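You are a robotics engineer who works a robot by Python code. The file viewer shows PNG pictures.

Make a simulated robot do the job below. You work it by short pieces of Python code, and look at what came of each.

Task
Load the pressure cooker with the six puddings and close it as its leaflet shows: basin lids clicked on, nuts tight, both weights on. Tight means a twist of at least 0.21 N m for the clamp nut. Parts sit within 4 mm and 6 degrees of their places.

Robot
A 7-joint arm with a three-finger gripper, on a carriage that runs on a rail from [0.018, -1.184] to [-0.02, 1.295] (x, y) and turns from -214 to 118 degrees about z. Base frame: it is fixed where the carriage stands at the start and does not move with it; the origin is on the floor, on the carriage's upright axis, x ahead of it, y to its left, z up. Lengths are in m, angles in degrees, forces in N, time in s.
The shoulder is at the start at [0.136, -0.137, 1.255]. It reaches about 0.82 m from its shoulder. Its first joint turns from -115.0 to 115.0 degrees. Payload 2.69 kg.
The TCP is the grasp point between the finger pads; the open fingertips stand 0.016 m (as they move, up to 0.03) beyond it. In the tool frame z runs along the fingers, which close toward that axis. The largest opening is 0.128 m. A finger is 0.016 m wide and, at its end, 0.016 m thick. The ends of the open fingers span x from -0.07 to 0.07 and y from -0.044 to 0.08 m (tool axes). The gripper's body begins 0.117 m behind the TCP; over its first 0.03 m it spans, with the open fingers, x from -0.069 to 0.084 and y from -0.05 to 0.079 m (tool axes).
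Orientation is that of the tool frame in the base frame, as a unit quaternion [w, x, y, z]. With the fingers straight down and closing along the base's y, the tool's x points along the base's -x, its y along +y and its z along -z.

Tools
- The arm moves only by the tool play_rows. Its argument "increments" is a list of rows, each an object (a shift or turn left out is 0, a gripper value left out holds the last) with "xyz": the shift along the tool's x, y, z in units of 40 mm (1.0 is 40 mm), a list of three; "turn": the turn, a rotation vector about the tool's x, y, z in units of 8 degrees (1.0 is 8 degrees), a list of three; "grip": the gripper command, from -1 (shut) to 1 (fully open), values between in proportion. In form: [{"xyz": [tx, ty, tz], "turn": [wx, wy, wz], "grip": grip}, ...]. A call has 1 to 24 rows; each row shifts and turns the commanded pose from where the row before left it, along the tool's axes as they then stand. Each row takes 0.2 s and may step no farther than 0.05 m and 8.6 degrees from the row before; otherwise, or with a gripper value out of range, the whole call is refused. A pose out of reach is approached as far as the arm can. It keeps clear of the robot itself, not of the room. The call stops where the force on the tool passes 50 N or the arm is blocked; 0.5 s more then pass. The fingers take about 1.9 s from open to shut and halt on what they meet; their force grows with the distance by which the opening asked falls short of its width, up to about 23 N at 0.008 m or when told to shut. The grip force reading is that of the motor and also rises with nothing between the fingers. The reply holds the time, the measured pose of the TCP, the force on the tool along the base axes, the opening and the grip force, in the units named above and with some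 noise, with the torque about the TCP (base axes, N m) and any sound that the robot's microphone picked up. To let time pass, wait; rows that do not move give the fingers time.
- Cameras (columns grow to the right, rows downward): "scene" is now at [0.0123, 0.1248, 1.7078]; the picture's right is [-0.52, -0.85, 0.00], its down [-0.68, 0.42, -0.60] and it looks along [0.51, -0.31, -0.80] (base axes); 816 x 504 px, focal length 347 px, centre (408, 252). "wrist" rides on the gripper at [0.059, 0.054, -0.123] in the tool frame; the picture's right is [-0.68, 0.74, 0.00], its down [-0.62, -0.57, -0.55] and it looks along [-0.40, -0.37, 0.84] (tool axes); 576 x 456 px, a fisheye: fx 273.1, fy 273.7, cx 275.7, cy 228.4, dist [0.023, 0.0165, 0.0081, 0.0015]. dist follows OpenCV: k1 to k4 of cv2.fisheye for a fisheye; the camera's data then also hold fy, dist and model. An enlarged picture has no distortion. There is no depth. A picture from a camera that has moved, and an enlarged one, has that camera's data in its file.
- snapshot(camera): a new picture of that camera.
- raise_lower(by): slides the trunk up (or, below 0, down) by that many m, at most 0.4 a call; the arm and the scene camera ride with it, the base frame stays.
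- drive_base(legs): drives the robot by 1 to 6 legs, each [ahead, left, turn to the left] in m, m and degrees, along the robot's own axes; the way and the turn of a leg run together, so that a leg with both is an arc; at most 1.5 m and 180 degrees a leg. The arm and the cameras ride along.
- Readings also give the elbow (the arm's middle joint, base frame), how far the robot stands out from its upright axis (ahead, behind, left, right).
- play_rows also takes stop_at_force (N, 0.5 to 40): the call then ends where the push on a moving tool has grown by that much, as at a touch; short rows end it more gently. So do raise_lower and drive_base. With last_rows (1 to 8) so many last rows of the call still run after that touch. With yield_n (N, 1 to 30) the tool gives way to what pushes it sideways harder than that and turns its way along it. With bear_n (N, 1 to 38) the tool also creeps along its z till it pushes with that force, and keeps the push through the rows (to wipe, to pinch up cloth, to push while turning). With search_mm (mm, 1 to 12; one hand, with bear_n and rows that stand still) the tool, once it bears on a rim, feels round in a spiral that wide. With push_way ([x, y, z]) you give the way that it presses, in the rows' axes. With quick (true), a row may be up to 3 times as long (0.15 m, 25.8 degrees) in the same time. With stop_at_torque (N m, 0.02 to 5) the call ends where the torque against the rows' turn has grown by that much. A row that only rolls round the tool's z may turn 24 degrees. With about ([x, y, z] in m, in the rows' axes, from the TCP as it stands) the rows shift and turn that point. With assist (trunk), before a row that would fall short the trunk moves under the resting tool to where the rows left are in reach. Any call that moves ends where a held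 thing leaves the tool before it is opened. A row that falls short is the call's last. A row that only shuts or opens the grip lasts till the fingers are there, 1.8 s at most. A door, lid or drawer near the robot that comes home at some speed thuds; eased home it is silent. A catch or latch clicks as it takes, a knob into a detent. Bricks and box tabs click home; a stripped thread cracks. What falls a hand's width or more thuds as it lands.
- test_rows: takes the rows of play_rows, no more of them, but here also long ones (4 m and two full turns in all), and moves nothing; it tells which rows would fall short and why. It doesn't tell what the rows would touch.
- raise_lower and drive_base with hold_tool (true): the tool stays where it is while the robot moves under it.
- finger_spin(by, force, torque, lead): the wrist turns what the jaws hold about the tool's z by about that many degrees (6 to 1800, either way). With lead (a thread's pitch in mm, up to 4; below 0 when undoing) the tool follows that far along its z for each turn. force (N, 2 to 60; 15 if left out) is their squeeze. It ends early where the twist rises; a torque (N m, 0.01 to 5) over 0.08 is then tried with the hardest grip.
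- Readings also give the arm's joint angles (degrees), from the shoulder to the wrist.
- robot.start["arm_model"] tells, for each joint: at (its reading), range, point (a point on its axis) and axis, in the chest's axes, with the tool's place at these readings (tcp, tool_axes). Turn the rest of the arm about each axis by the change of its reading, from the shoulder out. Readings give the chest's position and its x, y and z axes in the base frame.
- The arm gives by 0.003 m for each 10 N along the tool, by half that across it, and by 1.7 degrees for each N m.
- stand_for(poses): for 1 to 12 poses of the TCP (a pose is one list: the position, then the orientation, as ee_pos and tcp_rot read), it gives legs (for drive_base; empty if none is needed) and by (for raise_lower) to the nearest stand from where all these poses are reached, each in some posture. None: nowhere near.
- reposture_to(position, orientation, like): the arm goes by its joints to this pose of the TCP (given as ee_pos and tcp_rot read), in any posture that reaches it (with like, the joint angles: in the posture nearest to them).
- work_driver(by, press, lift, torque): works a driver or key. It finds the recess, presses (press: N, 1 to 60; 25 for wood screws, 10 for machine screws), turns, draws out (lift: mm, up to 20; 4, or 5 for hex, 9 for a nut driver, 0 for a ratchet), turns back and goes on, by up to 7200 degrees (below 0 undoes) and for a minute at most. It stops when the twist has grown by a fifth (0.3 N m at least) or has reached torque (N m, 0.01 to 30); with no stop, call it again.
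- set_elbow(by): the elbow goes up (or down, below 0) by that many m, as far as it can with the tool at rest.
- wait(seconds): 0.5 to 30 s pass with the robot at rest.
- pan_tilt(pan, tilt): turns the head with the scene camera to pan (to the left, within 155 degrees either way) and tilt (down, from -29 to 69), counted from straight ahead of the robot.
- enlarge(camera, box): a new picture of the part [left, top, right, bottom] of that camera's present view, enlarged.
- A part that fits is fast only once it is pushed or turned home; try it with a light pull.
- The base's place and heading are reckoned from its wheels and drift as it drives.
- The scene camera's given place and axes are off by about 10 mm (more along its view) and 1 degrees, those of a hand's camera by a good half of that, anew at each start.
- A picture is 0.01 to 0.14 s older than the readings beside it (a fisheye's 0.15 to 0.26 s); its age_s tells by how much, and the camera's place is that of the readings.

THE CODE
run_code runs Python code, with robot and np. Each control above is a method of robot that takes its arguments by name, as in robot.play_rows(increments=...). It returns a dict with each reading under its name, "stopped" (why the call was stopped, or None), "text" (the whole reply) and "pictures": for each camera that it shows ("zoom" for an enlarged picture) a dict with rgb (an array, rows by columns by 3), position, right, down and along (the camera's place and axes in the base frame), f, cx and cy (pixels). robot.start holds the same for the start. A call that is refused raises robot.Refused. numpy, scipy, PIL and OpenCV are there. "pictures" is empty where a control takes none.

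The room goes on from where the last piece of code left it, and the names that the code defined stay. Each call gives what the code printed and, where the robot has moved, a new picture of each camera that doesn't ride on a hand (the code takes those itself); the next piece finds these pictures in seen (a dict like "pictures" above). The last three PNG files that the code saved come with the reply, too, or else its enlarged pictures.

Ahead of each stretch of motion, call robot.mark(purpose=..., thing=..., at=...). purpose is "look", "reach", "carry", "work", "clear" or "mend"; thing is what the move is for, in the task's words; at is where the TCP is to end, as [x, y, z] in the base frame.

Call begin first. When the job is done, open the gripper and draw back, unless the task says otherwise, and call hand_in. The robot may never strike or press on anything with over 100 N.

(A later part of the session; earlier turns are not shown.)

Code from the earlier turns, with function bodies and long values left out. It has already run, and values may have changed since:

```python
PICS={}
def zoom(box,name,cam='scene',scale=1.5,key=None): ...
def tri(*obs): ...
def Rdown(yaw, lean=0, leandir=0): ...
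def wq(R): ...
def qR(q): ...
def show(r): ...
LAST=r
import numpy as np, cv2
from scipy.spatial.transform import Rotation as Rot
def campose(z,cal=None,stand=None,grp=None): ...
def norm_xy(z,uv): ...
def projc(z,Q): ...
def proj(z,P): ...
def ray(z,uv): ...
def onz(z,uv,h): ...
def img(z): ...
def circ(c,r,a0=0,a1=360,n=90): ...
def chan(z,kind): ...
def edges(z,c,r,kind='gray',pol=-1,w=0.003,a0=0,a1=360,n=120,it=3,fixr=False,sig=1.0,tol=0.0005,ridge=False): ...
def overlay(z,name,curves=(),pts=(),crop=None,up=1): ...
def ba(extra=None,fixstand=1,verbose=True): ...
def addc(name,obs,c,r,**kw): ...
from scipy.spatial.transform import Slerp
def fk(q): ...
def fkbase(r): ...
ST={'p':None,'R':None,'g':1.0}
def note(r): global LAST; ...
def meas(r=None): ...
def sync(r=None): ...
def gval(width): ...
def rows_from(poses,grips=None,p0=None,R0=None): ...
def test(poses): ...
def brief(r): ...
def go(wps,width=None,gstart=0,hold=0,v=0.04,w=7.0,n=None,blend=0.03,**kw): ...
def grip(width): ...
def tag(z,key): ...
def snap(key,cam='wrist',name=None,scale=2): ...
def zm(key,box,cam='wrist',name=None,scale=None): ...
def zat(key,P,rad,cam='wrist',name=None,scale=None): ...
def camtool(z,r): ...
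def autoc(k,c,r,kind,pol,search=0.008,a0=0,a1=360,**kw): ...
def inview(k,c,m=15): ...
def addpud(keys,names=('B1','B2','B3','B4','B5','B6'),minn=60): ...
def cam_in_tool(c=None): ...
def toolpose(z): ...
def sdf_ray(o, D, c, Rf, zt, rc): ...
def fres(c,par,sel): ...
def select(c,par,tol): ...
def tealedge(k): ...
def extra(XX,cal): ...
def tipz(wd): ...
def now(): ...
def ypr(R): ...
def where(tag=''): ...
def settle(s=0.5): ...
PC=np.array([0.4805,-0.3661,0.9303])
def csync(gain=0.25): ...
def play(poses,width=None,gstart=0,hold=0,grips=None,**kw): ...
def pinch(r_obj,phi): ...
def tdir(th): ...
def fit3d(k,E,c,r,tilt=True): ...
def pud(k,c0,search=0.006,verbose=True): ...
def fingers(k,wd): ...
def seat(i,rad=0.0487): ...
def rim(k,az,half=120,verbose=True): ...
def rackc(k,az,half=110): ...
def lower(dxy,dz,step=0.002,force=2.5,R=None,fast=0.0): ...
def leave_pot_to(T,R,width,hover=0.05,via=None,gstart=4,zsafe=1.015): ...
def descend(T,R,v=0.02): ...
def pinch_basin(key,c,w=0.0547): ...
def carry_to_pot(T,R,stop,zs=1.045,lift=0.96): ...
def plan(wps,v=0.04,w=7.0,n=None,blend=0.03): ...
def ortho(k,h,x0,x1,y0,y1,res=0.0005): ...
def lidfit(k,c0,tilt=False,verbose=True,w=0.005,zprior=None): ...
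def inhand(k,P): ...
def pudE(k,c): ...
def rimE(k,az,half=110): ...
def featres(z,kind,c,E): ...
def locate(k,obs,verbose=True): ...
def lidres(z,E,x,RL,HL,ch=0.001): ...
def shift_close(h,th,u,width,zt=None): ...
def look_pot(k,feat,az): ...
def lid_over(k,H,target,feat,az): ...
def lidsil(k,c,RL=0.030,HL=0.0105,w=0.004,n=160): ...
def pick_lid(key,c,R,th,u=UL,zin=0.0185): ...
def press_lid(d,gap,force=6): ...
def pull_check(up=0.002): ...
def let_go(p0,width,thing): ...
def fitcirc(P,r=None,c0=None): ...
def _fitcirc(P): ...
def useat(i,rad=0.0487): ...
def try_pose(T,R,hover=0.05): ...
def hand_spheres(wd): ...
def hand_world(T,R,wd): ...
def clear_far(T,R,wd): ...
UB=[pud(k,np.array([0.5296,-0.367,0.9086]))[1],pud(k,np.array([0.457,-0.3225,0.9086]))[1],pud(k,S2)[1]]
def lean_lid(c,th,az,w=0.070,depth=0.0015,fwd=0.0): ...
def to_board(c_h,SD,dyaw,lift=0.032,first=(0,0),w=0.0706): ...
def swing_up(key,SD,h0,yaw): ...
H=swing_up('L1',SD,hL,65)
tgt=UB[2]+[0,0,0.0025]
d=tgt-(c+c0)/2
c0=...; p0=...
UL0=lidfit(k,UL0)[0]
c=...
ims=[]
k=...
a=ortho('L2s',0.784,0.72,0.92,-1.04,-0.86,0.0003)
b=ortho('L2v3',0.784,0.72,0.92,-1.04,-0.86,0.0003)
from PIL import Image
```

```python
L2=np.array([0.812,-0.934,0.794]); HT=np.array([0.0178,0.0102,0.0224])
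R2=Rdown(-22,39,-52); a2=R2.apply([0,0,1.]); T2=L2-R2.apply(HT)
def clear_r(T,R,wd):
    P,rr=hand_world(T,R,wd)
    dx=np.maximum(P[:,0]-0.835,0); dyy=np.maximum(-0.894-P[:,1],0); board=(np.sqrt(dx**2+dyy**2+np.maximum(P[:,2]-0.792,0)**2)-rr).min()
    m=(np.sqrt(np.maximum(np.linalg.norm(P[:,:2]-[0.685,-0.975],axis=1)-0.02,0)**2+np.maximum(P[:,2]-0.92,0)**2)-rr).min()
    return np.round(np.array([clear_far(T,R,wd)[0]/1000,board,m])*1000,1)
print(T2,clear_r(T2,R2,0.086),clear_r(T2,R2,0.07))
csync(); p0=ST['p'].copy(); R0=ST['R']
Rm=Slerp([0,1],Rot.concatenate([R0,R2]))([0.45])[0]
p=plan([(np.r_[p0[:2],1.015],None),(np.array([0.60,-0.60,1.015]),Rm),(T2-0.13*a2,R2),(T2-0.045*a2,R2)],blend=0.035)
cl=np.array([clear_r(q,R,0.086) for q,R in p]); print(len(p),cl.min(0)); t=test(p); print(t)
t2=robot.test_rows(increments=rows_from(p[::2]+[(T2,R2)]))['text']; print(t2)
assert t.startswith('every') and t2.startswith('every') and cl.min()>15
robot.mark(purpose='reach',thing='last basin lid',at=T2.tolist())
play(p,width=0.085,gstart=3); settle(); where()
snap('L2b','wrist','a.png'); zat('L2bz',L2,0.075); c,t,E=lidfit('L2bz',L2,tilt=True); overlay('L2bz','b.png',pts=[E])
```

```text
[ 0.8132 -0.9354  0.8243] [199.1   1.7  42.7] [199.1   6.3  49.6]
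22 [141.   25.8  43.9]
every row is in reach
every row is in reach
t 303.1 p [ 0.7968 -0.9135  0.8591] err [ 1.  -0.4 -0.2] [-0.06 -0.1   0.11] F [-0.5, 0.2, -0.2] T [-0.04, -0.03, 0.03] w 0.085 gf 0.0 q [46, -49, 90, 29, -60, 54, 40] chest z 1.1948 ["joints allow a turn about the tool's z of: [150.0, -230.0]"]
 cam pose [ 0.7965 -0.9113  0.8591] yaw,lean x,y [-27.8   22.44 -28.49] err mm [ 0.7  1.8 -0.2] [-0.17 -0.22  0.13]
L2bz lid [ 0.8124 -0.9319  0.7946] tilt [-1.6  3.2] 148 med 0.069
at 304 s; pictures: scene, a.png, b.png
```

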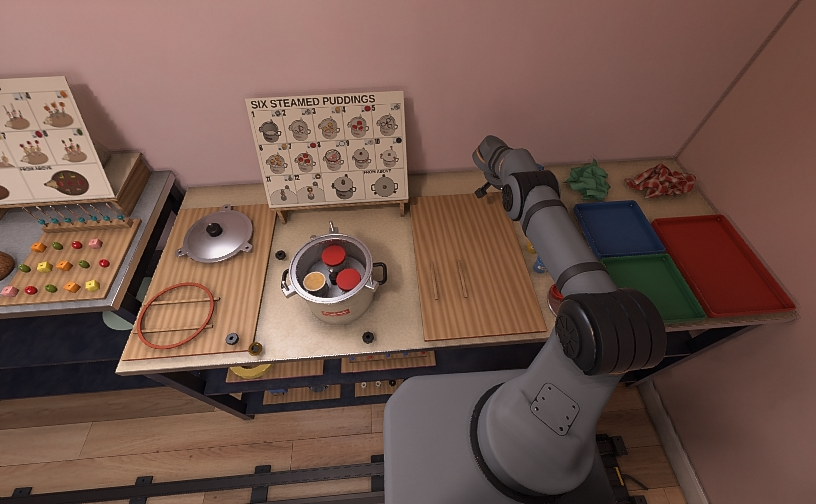

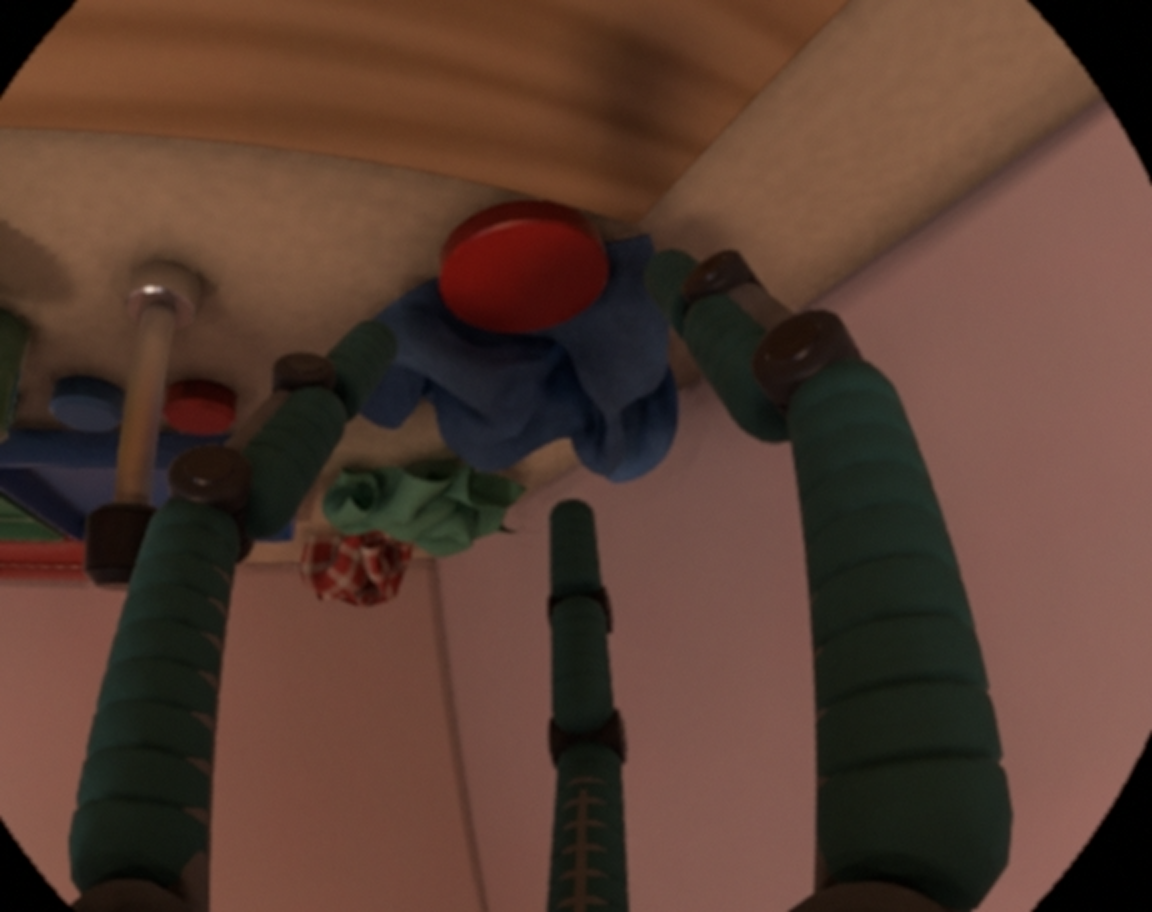

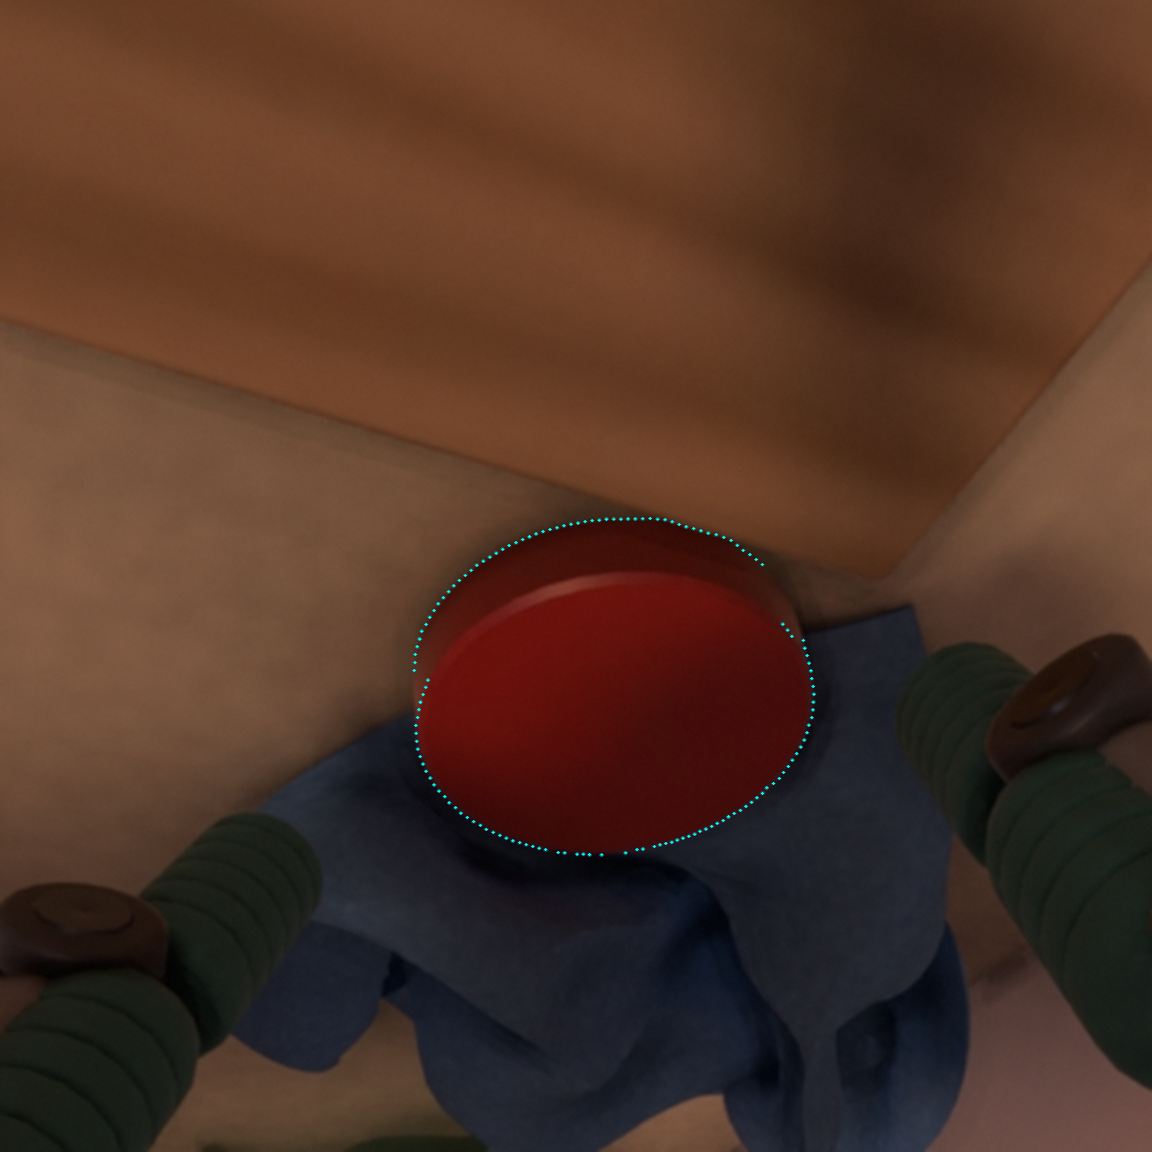

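```python
BC=onz('L2bz',(882,580),0.792); print('corner',BC, onz('L2bz',(20,325),0.792))
L2=c.copy()
def clear_c(T,R,wd):
    P,rr=hand_world(T,R,wd)
    dx=np.maximum(P[:,0]-BC[0],0); dyy=np.maximum(BC[1]-P[:,1],0); return round((np.sqrt(dx**2+dyy**2+np.maximum(P[:,2]-0.792,0)**2)-rr).min()*1000,1)
for az in (-52,-56,-60,-64):
    R=Rdown(az+30,39,az); T=L2-R.apply(HT); W=T-0.28*R.apply([0,0,1.]); print(az,clear_c(T,R,0.085),clear_c(T,R,0.07),np.linalg.norm(W-[0.0705,-0.694,1.195]).round(3))
h=inhand('L2bz',c); csync(); cc=ST['p']+ST['R'].apply(h)
R2=Rot.from_euler('z',-5,degrees=True)*ST['R']; a2=R2.apply([0,0,1.]); T=cc-R2.apply(HT)
p=plan([(T-0.02*a2+[0,0,0.004],R2),(T+[0,0,0.005],R2)],v=0.015,blend=0.01); t=test(p); print(len(p),t,T); assert t.startswith('every')
play(p); settle()
zat('L2c',L2,0.07); c,t,E=lidfit('L2c',L2,tilt=True); overlay('L2c','b.png',pts=[E]); h=inhand('L2c',c); d=ST['R'].apply(h-HT); print('to go',d*1000, 'u,v,z',h@tdir(30),h@tdir(120),h[2])
```

```text
corner [ 0.8341 -0.8934  0.792 ] [ 0.7314 -0.8952  0.792 ]
-52 2.4 5.9 0.66
-56 4.6 7.7 0.669
-60 7.1 9.8 0.678
-64 9.7 11.8 0.688
4 every row is in reach [ 0.8132 -0.9333  0.8248]
t 304.7 p [ 0.8152 -0.9353  0.8292] err [ 2.  -2.  -0.6] [0.16 0.04 0.4 ] F [0.5, 0.0, -0.4] T [0.0, 0.01, -0.01] w 0.085 gf 0.0 q [23, -20, 97, 21, -58, 53, 36] chest z 1.1948 ["joints allow a turn about the tool's z of: [150.0, -210.0]"]
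L2c lid [ 0.8116 -0.9322  0.7932] tilt [-1.7  3.5] 147 med 0.098
to go [-0.2525 -0.1287 -5.312 ] u,v,z 0.023886052848872644 -0.00035010988506874283 0.02650543482524237
at 305 s; pictures: scene, b.png
```

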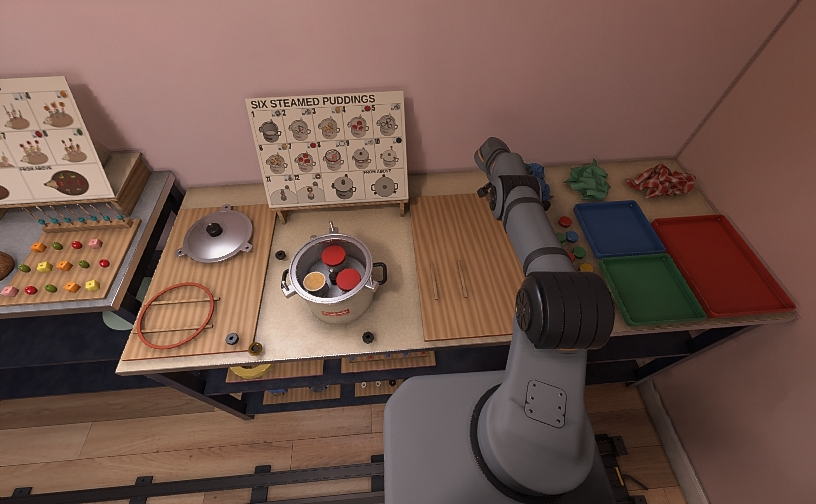

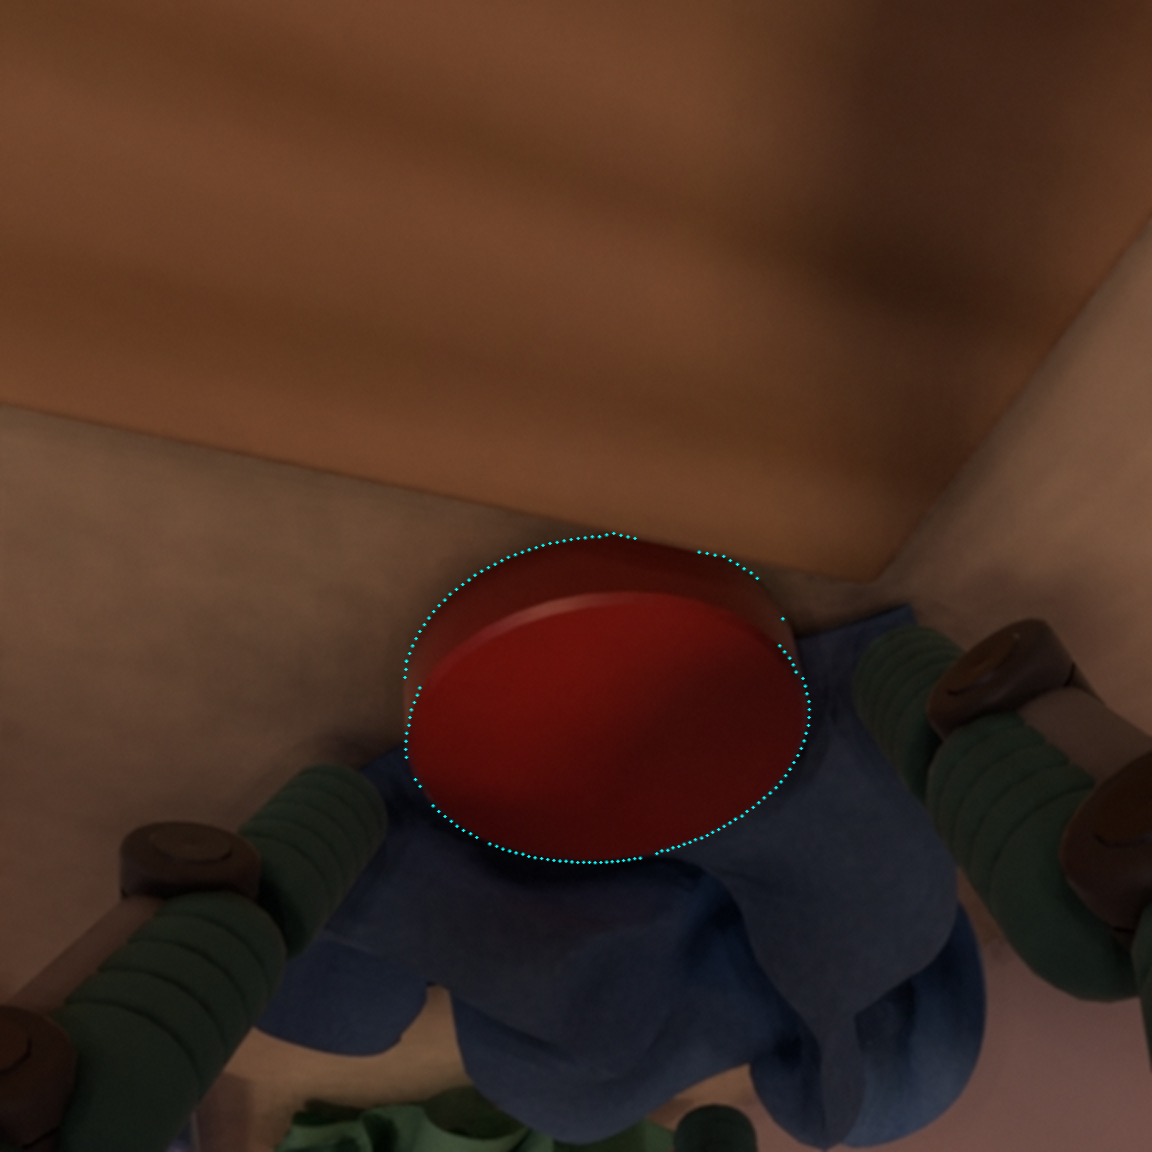

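```python
csync(); r=lower(d[:2],0.005,step=0.0017,force=2.0); r=settle(); brief(r)
zat('L2d',L2,0.07); c,t,E=lidfit('L2d',L2,tilt=True); h=inhand('L2d',c); d=ST['R'].apply(h-HT); print('to go',d*1000)
assert abs(d[2])<0.0022 and np.linalg.norm(d[:2])<0.003
grip(0.064); settle(); print('w',LAST['grip_width'],'gf',LAST['gripper_force'],LAST['ft_force'],LAST['mean force'])
zat('L2e',L2,0.07,name='b.png'); c,t,E=lidfit('L2e',L2,tilt=True); h=inhand('L2e',c); print('off',ST['R'].apply(h-HT)*1000,h)
```

```text
t 306.3 p [ 0.8133 -0.9362  0.8262] err [ 0.7 -2.4  2.3] [ 0.1  -0.1   0.21] F [-1.8, -0.3, -0.3] T [-0.01, 0.01, -0.03] w 0.085 gf 0.1 q [22, -18, 98, 20, -58, 53, 36] chest z 1.1948 ["joints allow a turn about the tool's z of: [150.0, -210.0]"]
t 306.8 p [ 0.8134 -0.936   0.8262] err [ 0.8 -2.2  2.3] [ 0.1  -0.1   0.21] F [-1.2, -0.2, 0.5] T [-0.02, -0.01, -0.02] w 0.085 gf 0.1 q [22, -18, 98, 20, -58, 53, 36] chest z 1.1948 ['mean force: [0.18, 0.2, 0.25]']
L2d lid [ 0.8121 -0.9328  0.7927] tilt [-1.9  3.7] 141 med 0.066
to go [-0.303   0.2511 -0.5669]
t 308.0 p [ 0.8135 -0.9359  0.8261] err [ 0.9 -2.1  2.2] [ 0.13  0.06 -0.18] F [0.1, -0.4, -0.4] T [-0.01, -0.03, -0.05] w 0.07 gf 12.9 q [20, -16, 98, 20, -58, 53, 36] chest z 1.1948 ['mean force: [-0.16, 0.16, 0.13]', "joints allow a turn about the tool's z of: [150.0, -210.0]"]
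w 0.07 gf 13.3 [-0.4, 0.0, -0.2] [-0.01, -0.38, 0.04]
L2e lid [ 0.8137 -0.9342  0.7931] tilt [-1.5  4.1] 146 med 0.108
off [ 0.3856 -0.7327 -0.8948] [0.0178 0.0101 0.0236]
at 309 s; pictures: scene, b.png
```

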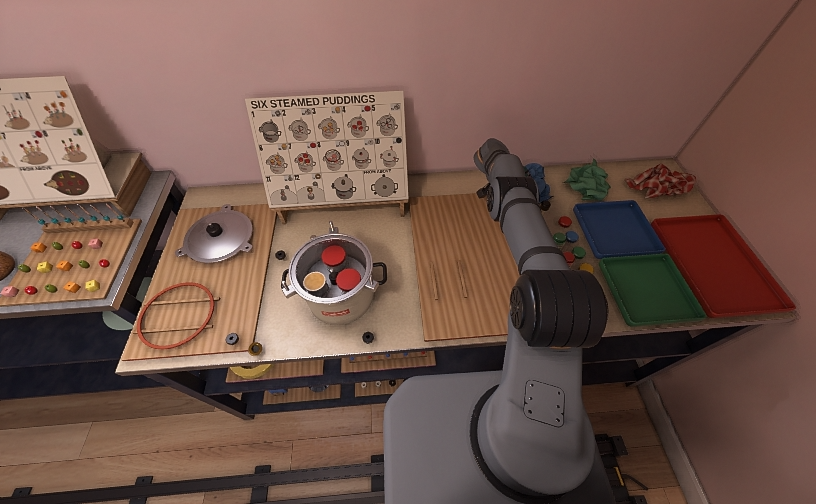

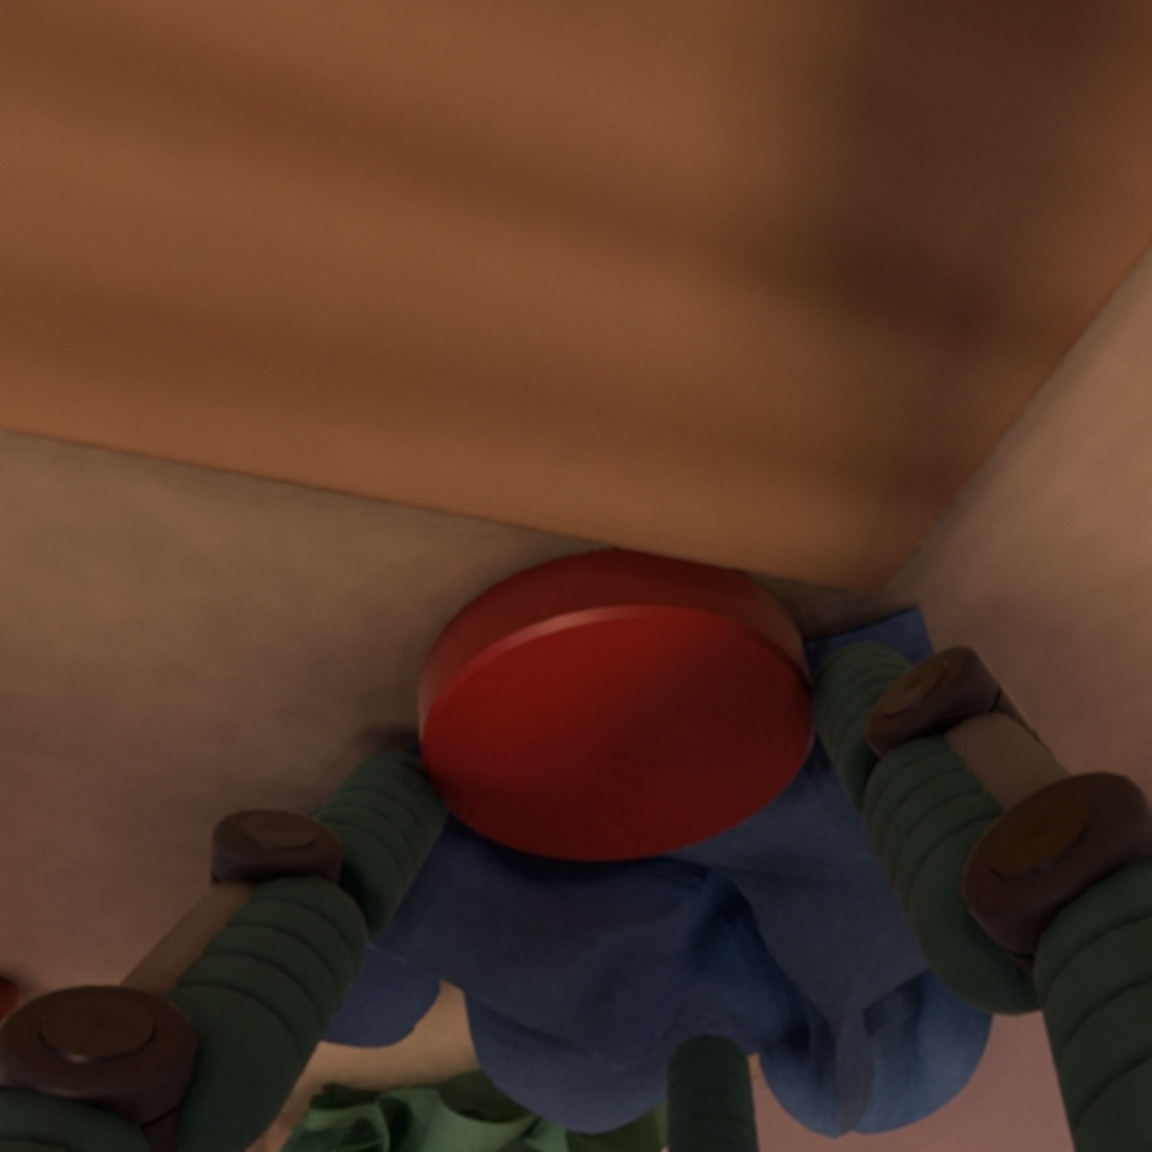

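```python
hL=h.copy(); nL=np.array([np.radians(-1.6),np.radians(3.9),1.]); nL/=np.linalg.norm(nL)
csync(); p0=ST['p'].copy(); R=ST['R']
SD=np.array([0.69,-0.77,0.8028])
Rl=Rot.from_rotvec(np.cross(nL,[0,0,1.]))*R; T=SD-Rl.apply(hL)
robot.mark(purpose='carry',thing='last basin lid',at=T.tolist())
go([(p0+[-0.002,0,0.028],R)],n=3); settle()
zat('L2f',L2+[0,0,0.015],0.08,name='b.png'); c,t,E=lidfit('L2f',L2+[-0.002,0,0.028],tilt=True); print(inhand('L2f',c),hL)
```

```text
t 309.8 p [ 0.8134 -0.9355  0.8517] err [ 1.1 -0.5 -0.6] [-0.    0.06 -0.18] F [1.1, 1.0, 0.4] T [0.04, -0.01, 0.0] w 0.07 gf 13.4 q [29, -27, 93, 24, -59, 56, 36] chest z 1.1948 ["joints allow a turn about the tool's z of: [150.0, -220.0]"]
L2f lid [ 0.8125 -0.9322  0.8218] tilt [-1.6  3.5] 113 med 0.091
[0.0178 0.0105 0.0226] [0.0178 0.0101 0.0236]
at 310 s; pictures: scene, b.png
```

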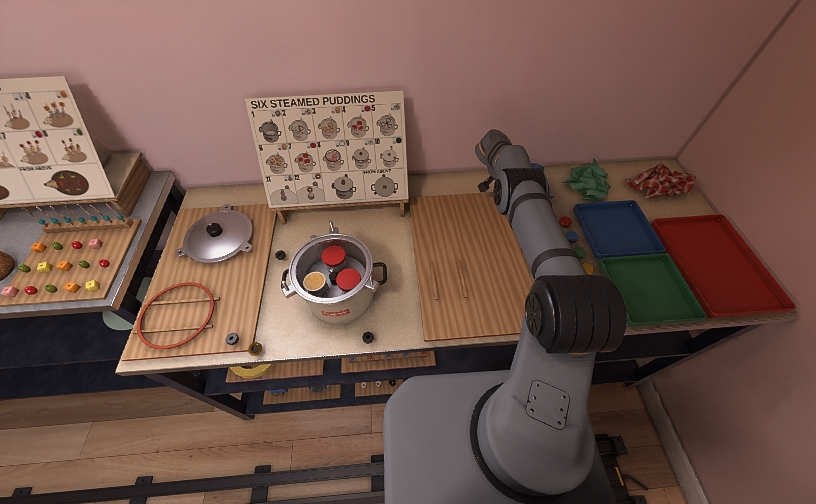

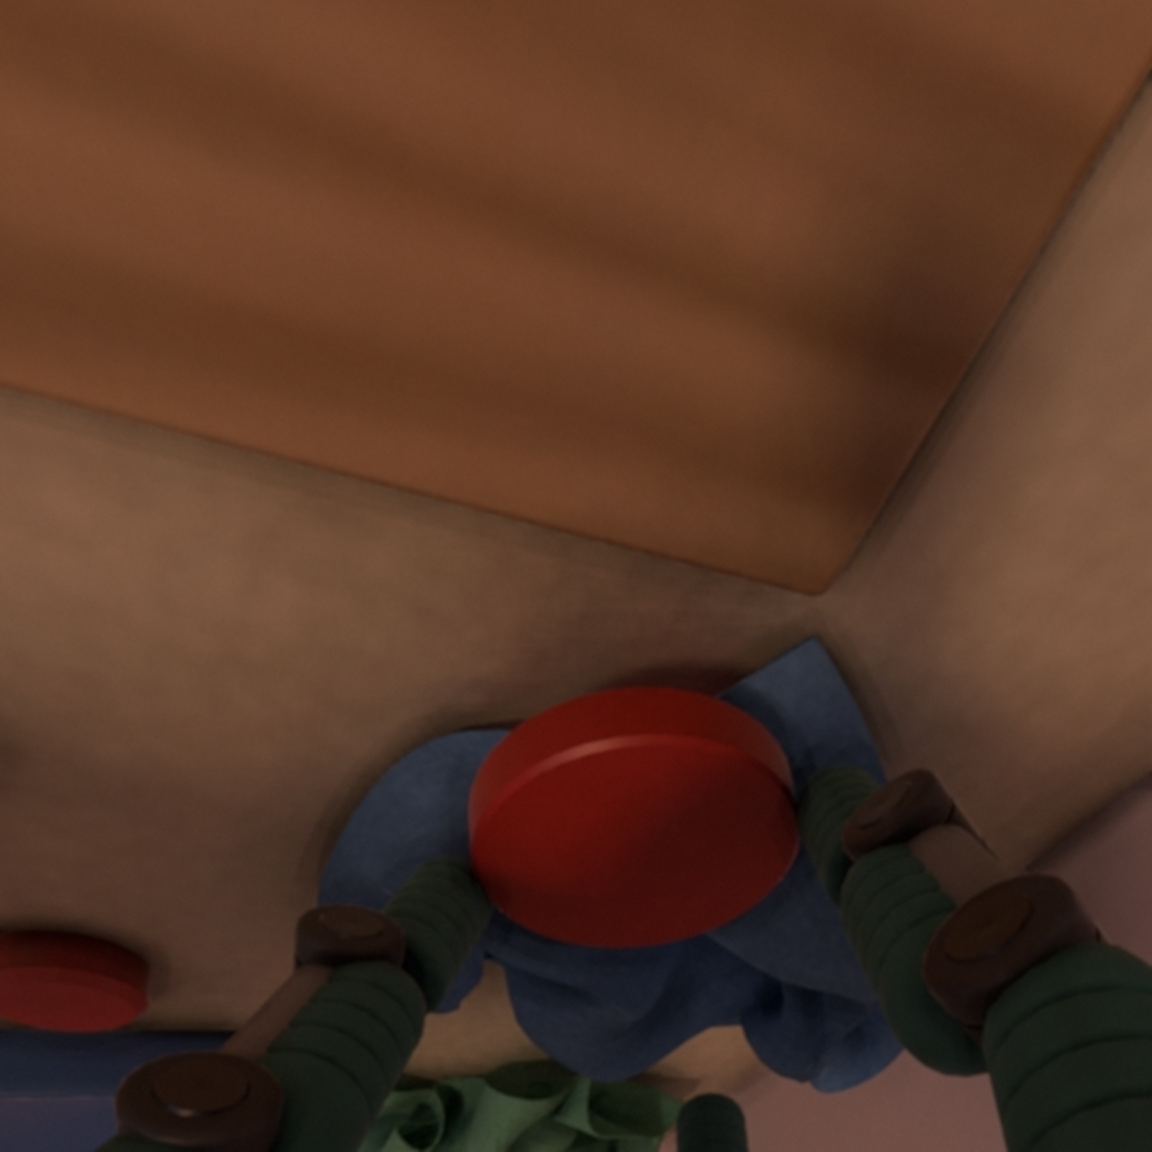

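```python
for uv in [(815,637),(720,693),(500,728),(440,735),(360,790),(320,890)]:
    print(uv,onz('L2f',uv,0.782).round(4),onz('L2f',uv,0.795).round(4))
zat('L2g',L2+[0,0,0.01],0.06,name='a.png')
zat('L2s2',np.array([0.83,-0.97,0.80]),0.13,cam='scene',name='b.png')
```

```text
(815, 637) [ 0.8455 -0.9098  0.782 ] [ 0.8362 -0.8995  0.795 ]
(720, 693) [ 0.8335 -0.9274  0.782 ] [ 0.8255 -0.9153  0.795 ]
(500, 728) [ 0.7928 -0.9474  0.782 ] [ 0.7891 -0.9332  0.795 ]
(440, 735) [ 0.7815 -0.9521  0.782 ] [ 0.7791 -0.9374  0.795 ]
(360, 790) [ 0.7673 -0.9729  0.782 ] [ 0.7664 -0.956   0.795 ]
(320, 890) [ 0.7594 -1.0157  0.782 ] [ 0.7593 -0.9941  0.795 ]
at 310 s; pictures: a.png, b.png
```

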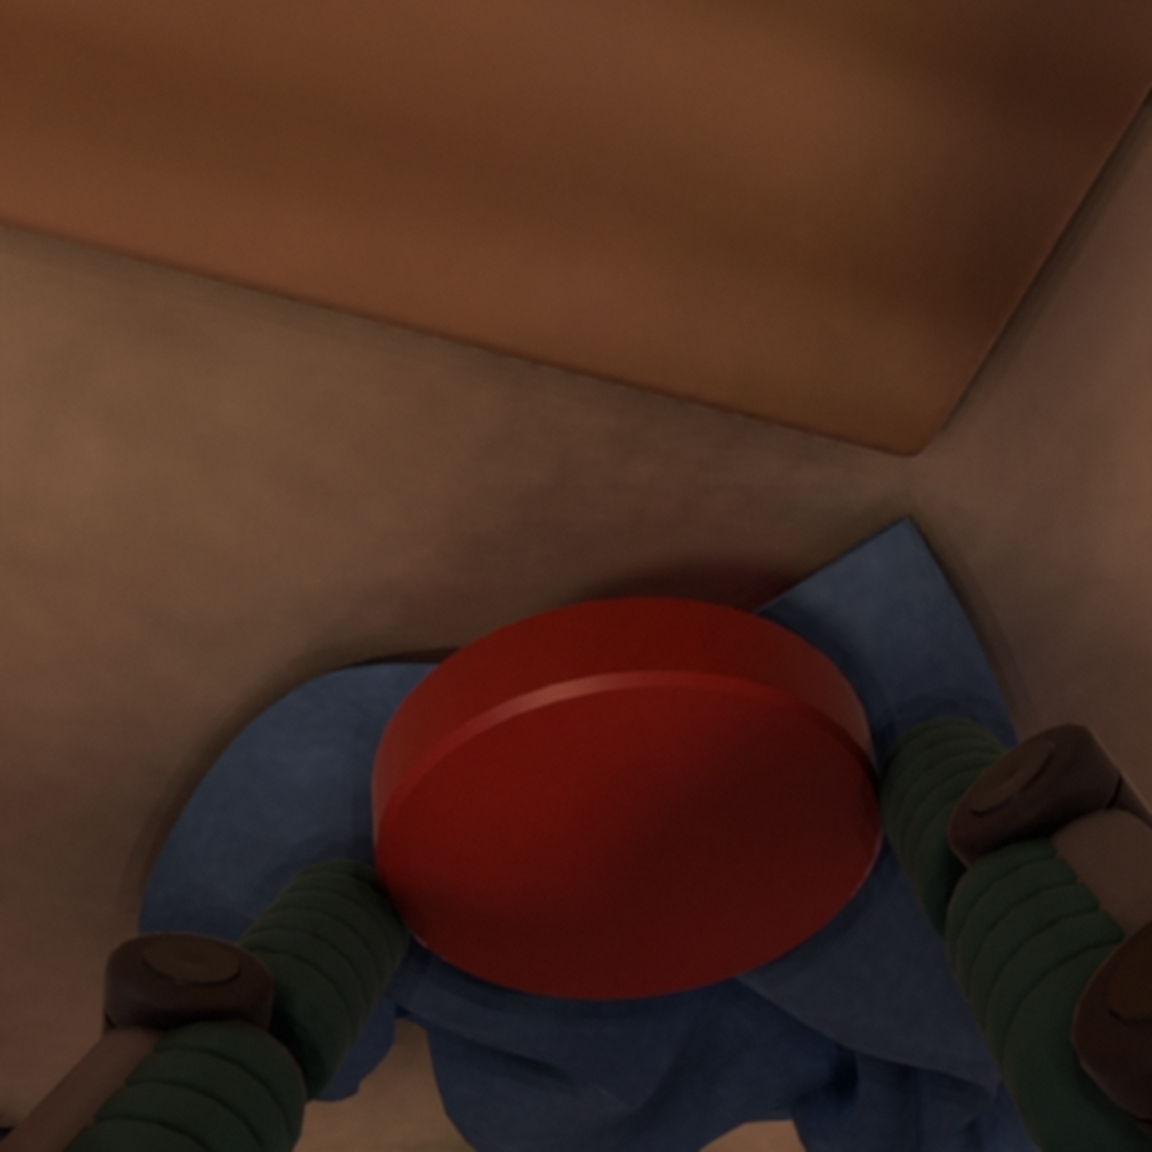

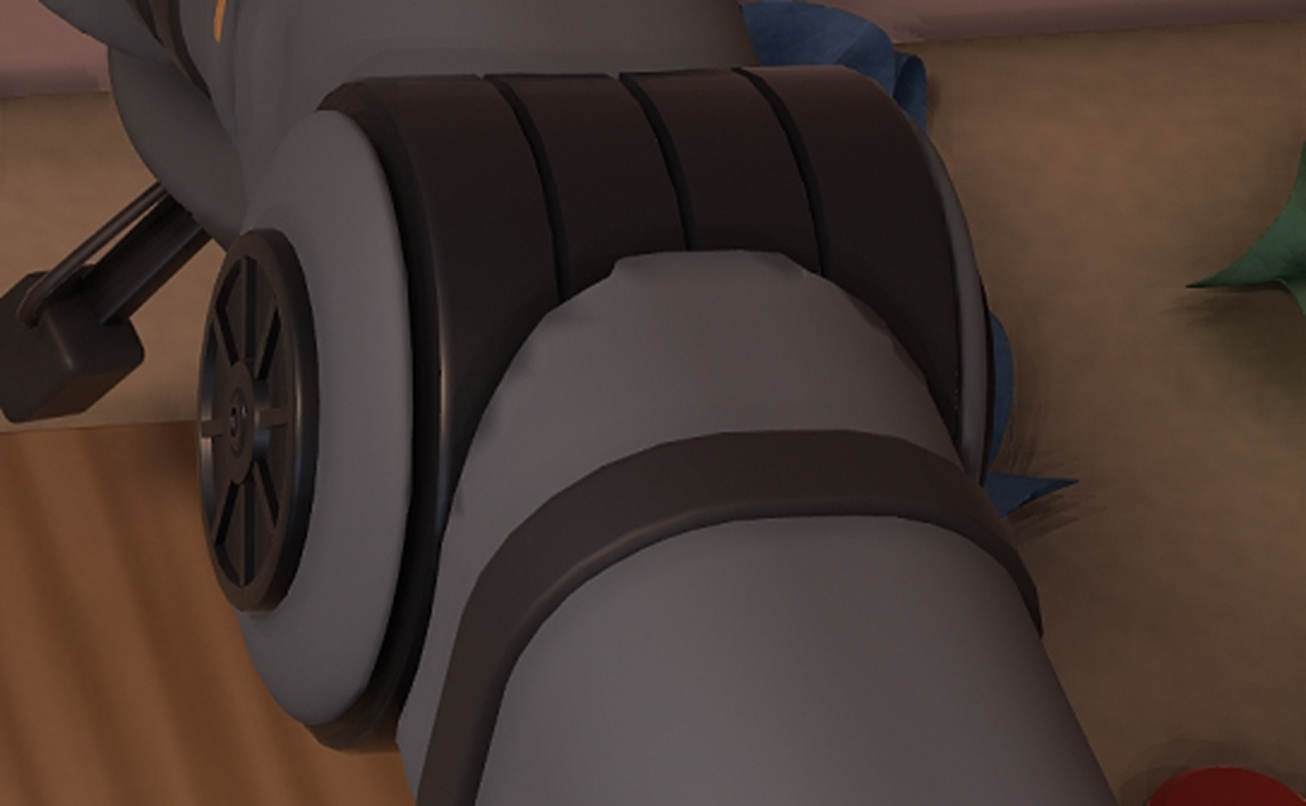

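```python
hL=inhand('L2f',c); T=SD-Rl.apply(hL)
csync(); p0=ST['p'].copy(); R=ST['R']
zc=p0[2]
pall=plan([(np.r_[T[:2],zc],Rl),(T+[0,0,0.004],Rl)],v=0.026,blend=0.012); t=test(pall); print(len(pall),t); assert t.startswith('every')
print(np.array([q+R_.apply(hL) for q,R_ in pall]).round(3).tolist())
play(pall[:2]); settle()
zat('L2h',L2+[-0.01,0.01,0.01],0.08,name='a.png')
```

```text
10 every row is in reach
[[0.804, -0.921, 0.822], [0.789, -0.901, 0.822], [0.774, -0.882, 0.822], [0.759, -0.862, 0.822], [0.744, -0.842, 0.822], [0.729, -0.822, 0.822], [0.714, -0.802, 0.822], [0.699, -0.782, 0.822], [0.69, -0.77, 0.815], [0.69, -0.77, 0.807]]
t 311.2 p [ 0.7888 -0.9058  0.853 ] err [-1.5 -2.4  0.6] [-0.2   0.03 -0.06] F [0.1, -0.2, -0.7] T [0.04, 0.04, 0.02] w 0.07 gf 13.2 q [41, -46, 91, 28, -61, 59, 42] chest z 1.1945 ["joints allow a turn about the tool's z of: [140.0, -230.0]"]
at 312 s; pictures: scene, a.png
```

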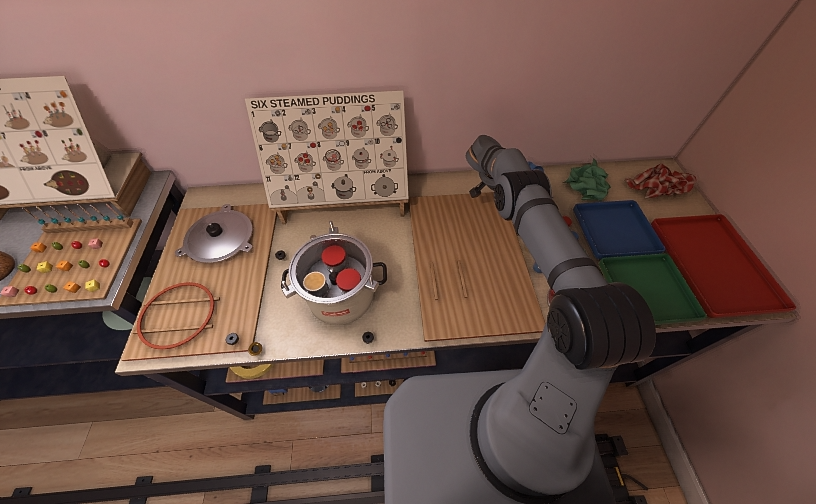

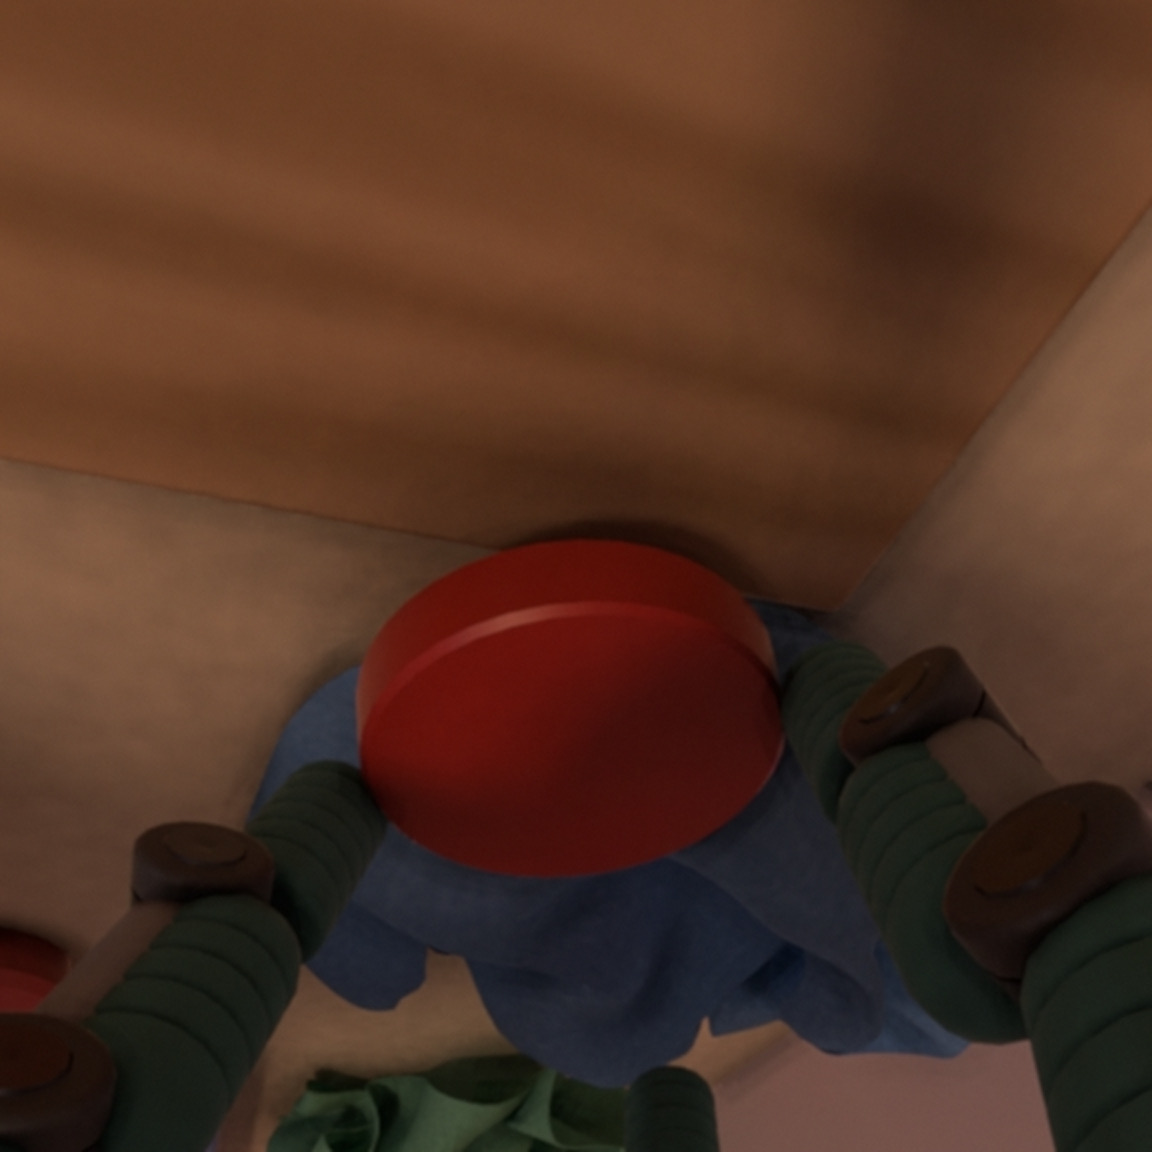

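```python
snap('L2i','wrist','b.png')
A=[ortho(k,0.79,0.72,1.0,-1.14,-0.86,0.0006) for k in ['L2b','L2f','L2i']]
Image.fromarray(np.hstack(A)).save('a.png')
zat('L2s3',np.array([0.83,-0.97,0.80]),0.16,cam='scene',name='c.png')
r=settle(2); print(r['mean force'])
```

```text
[0.26, 0.04, -0.02]
at 314 s; pictures: scene, b.png, a.png, c.png
```

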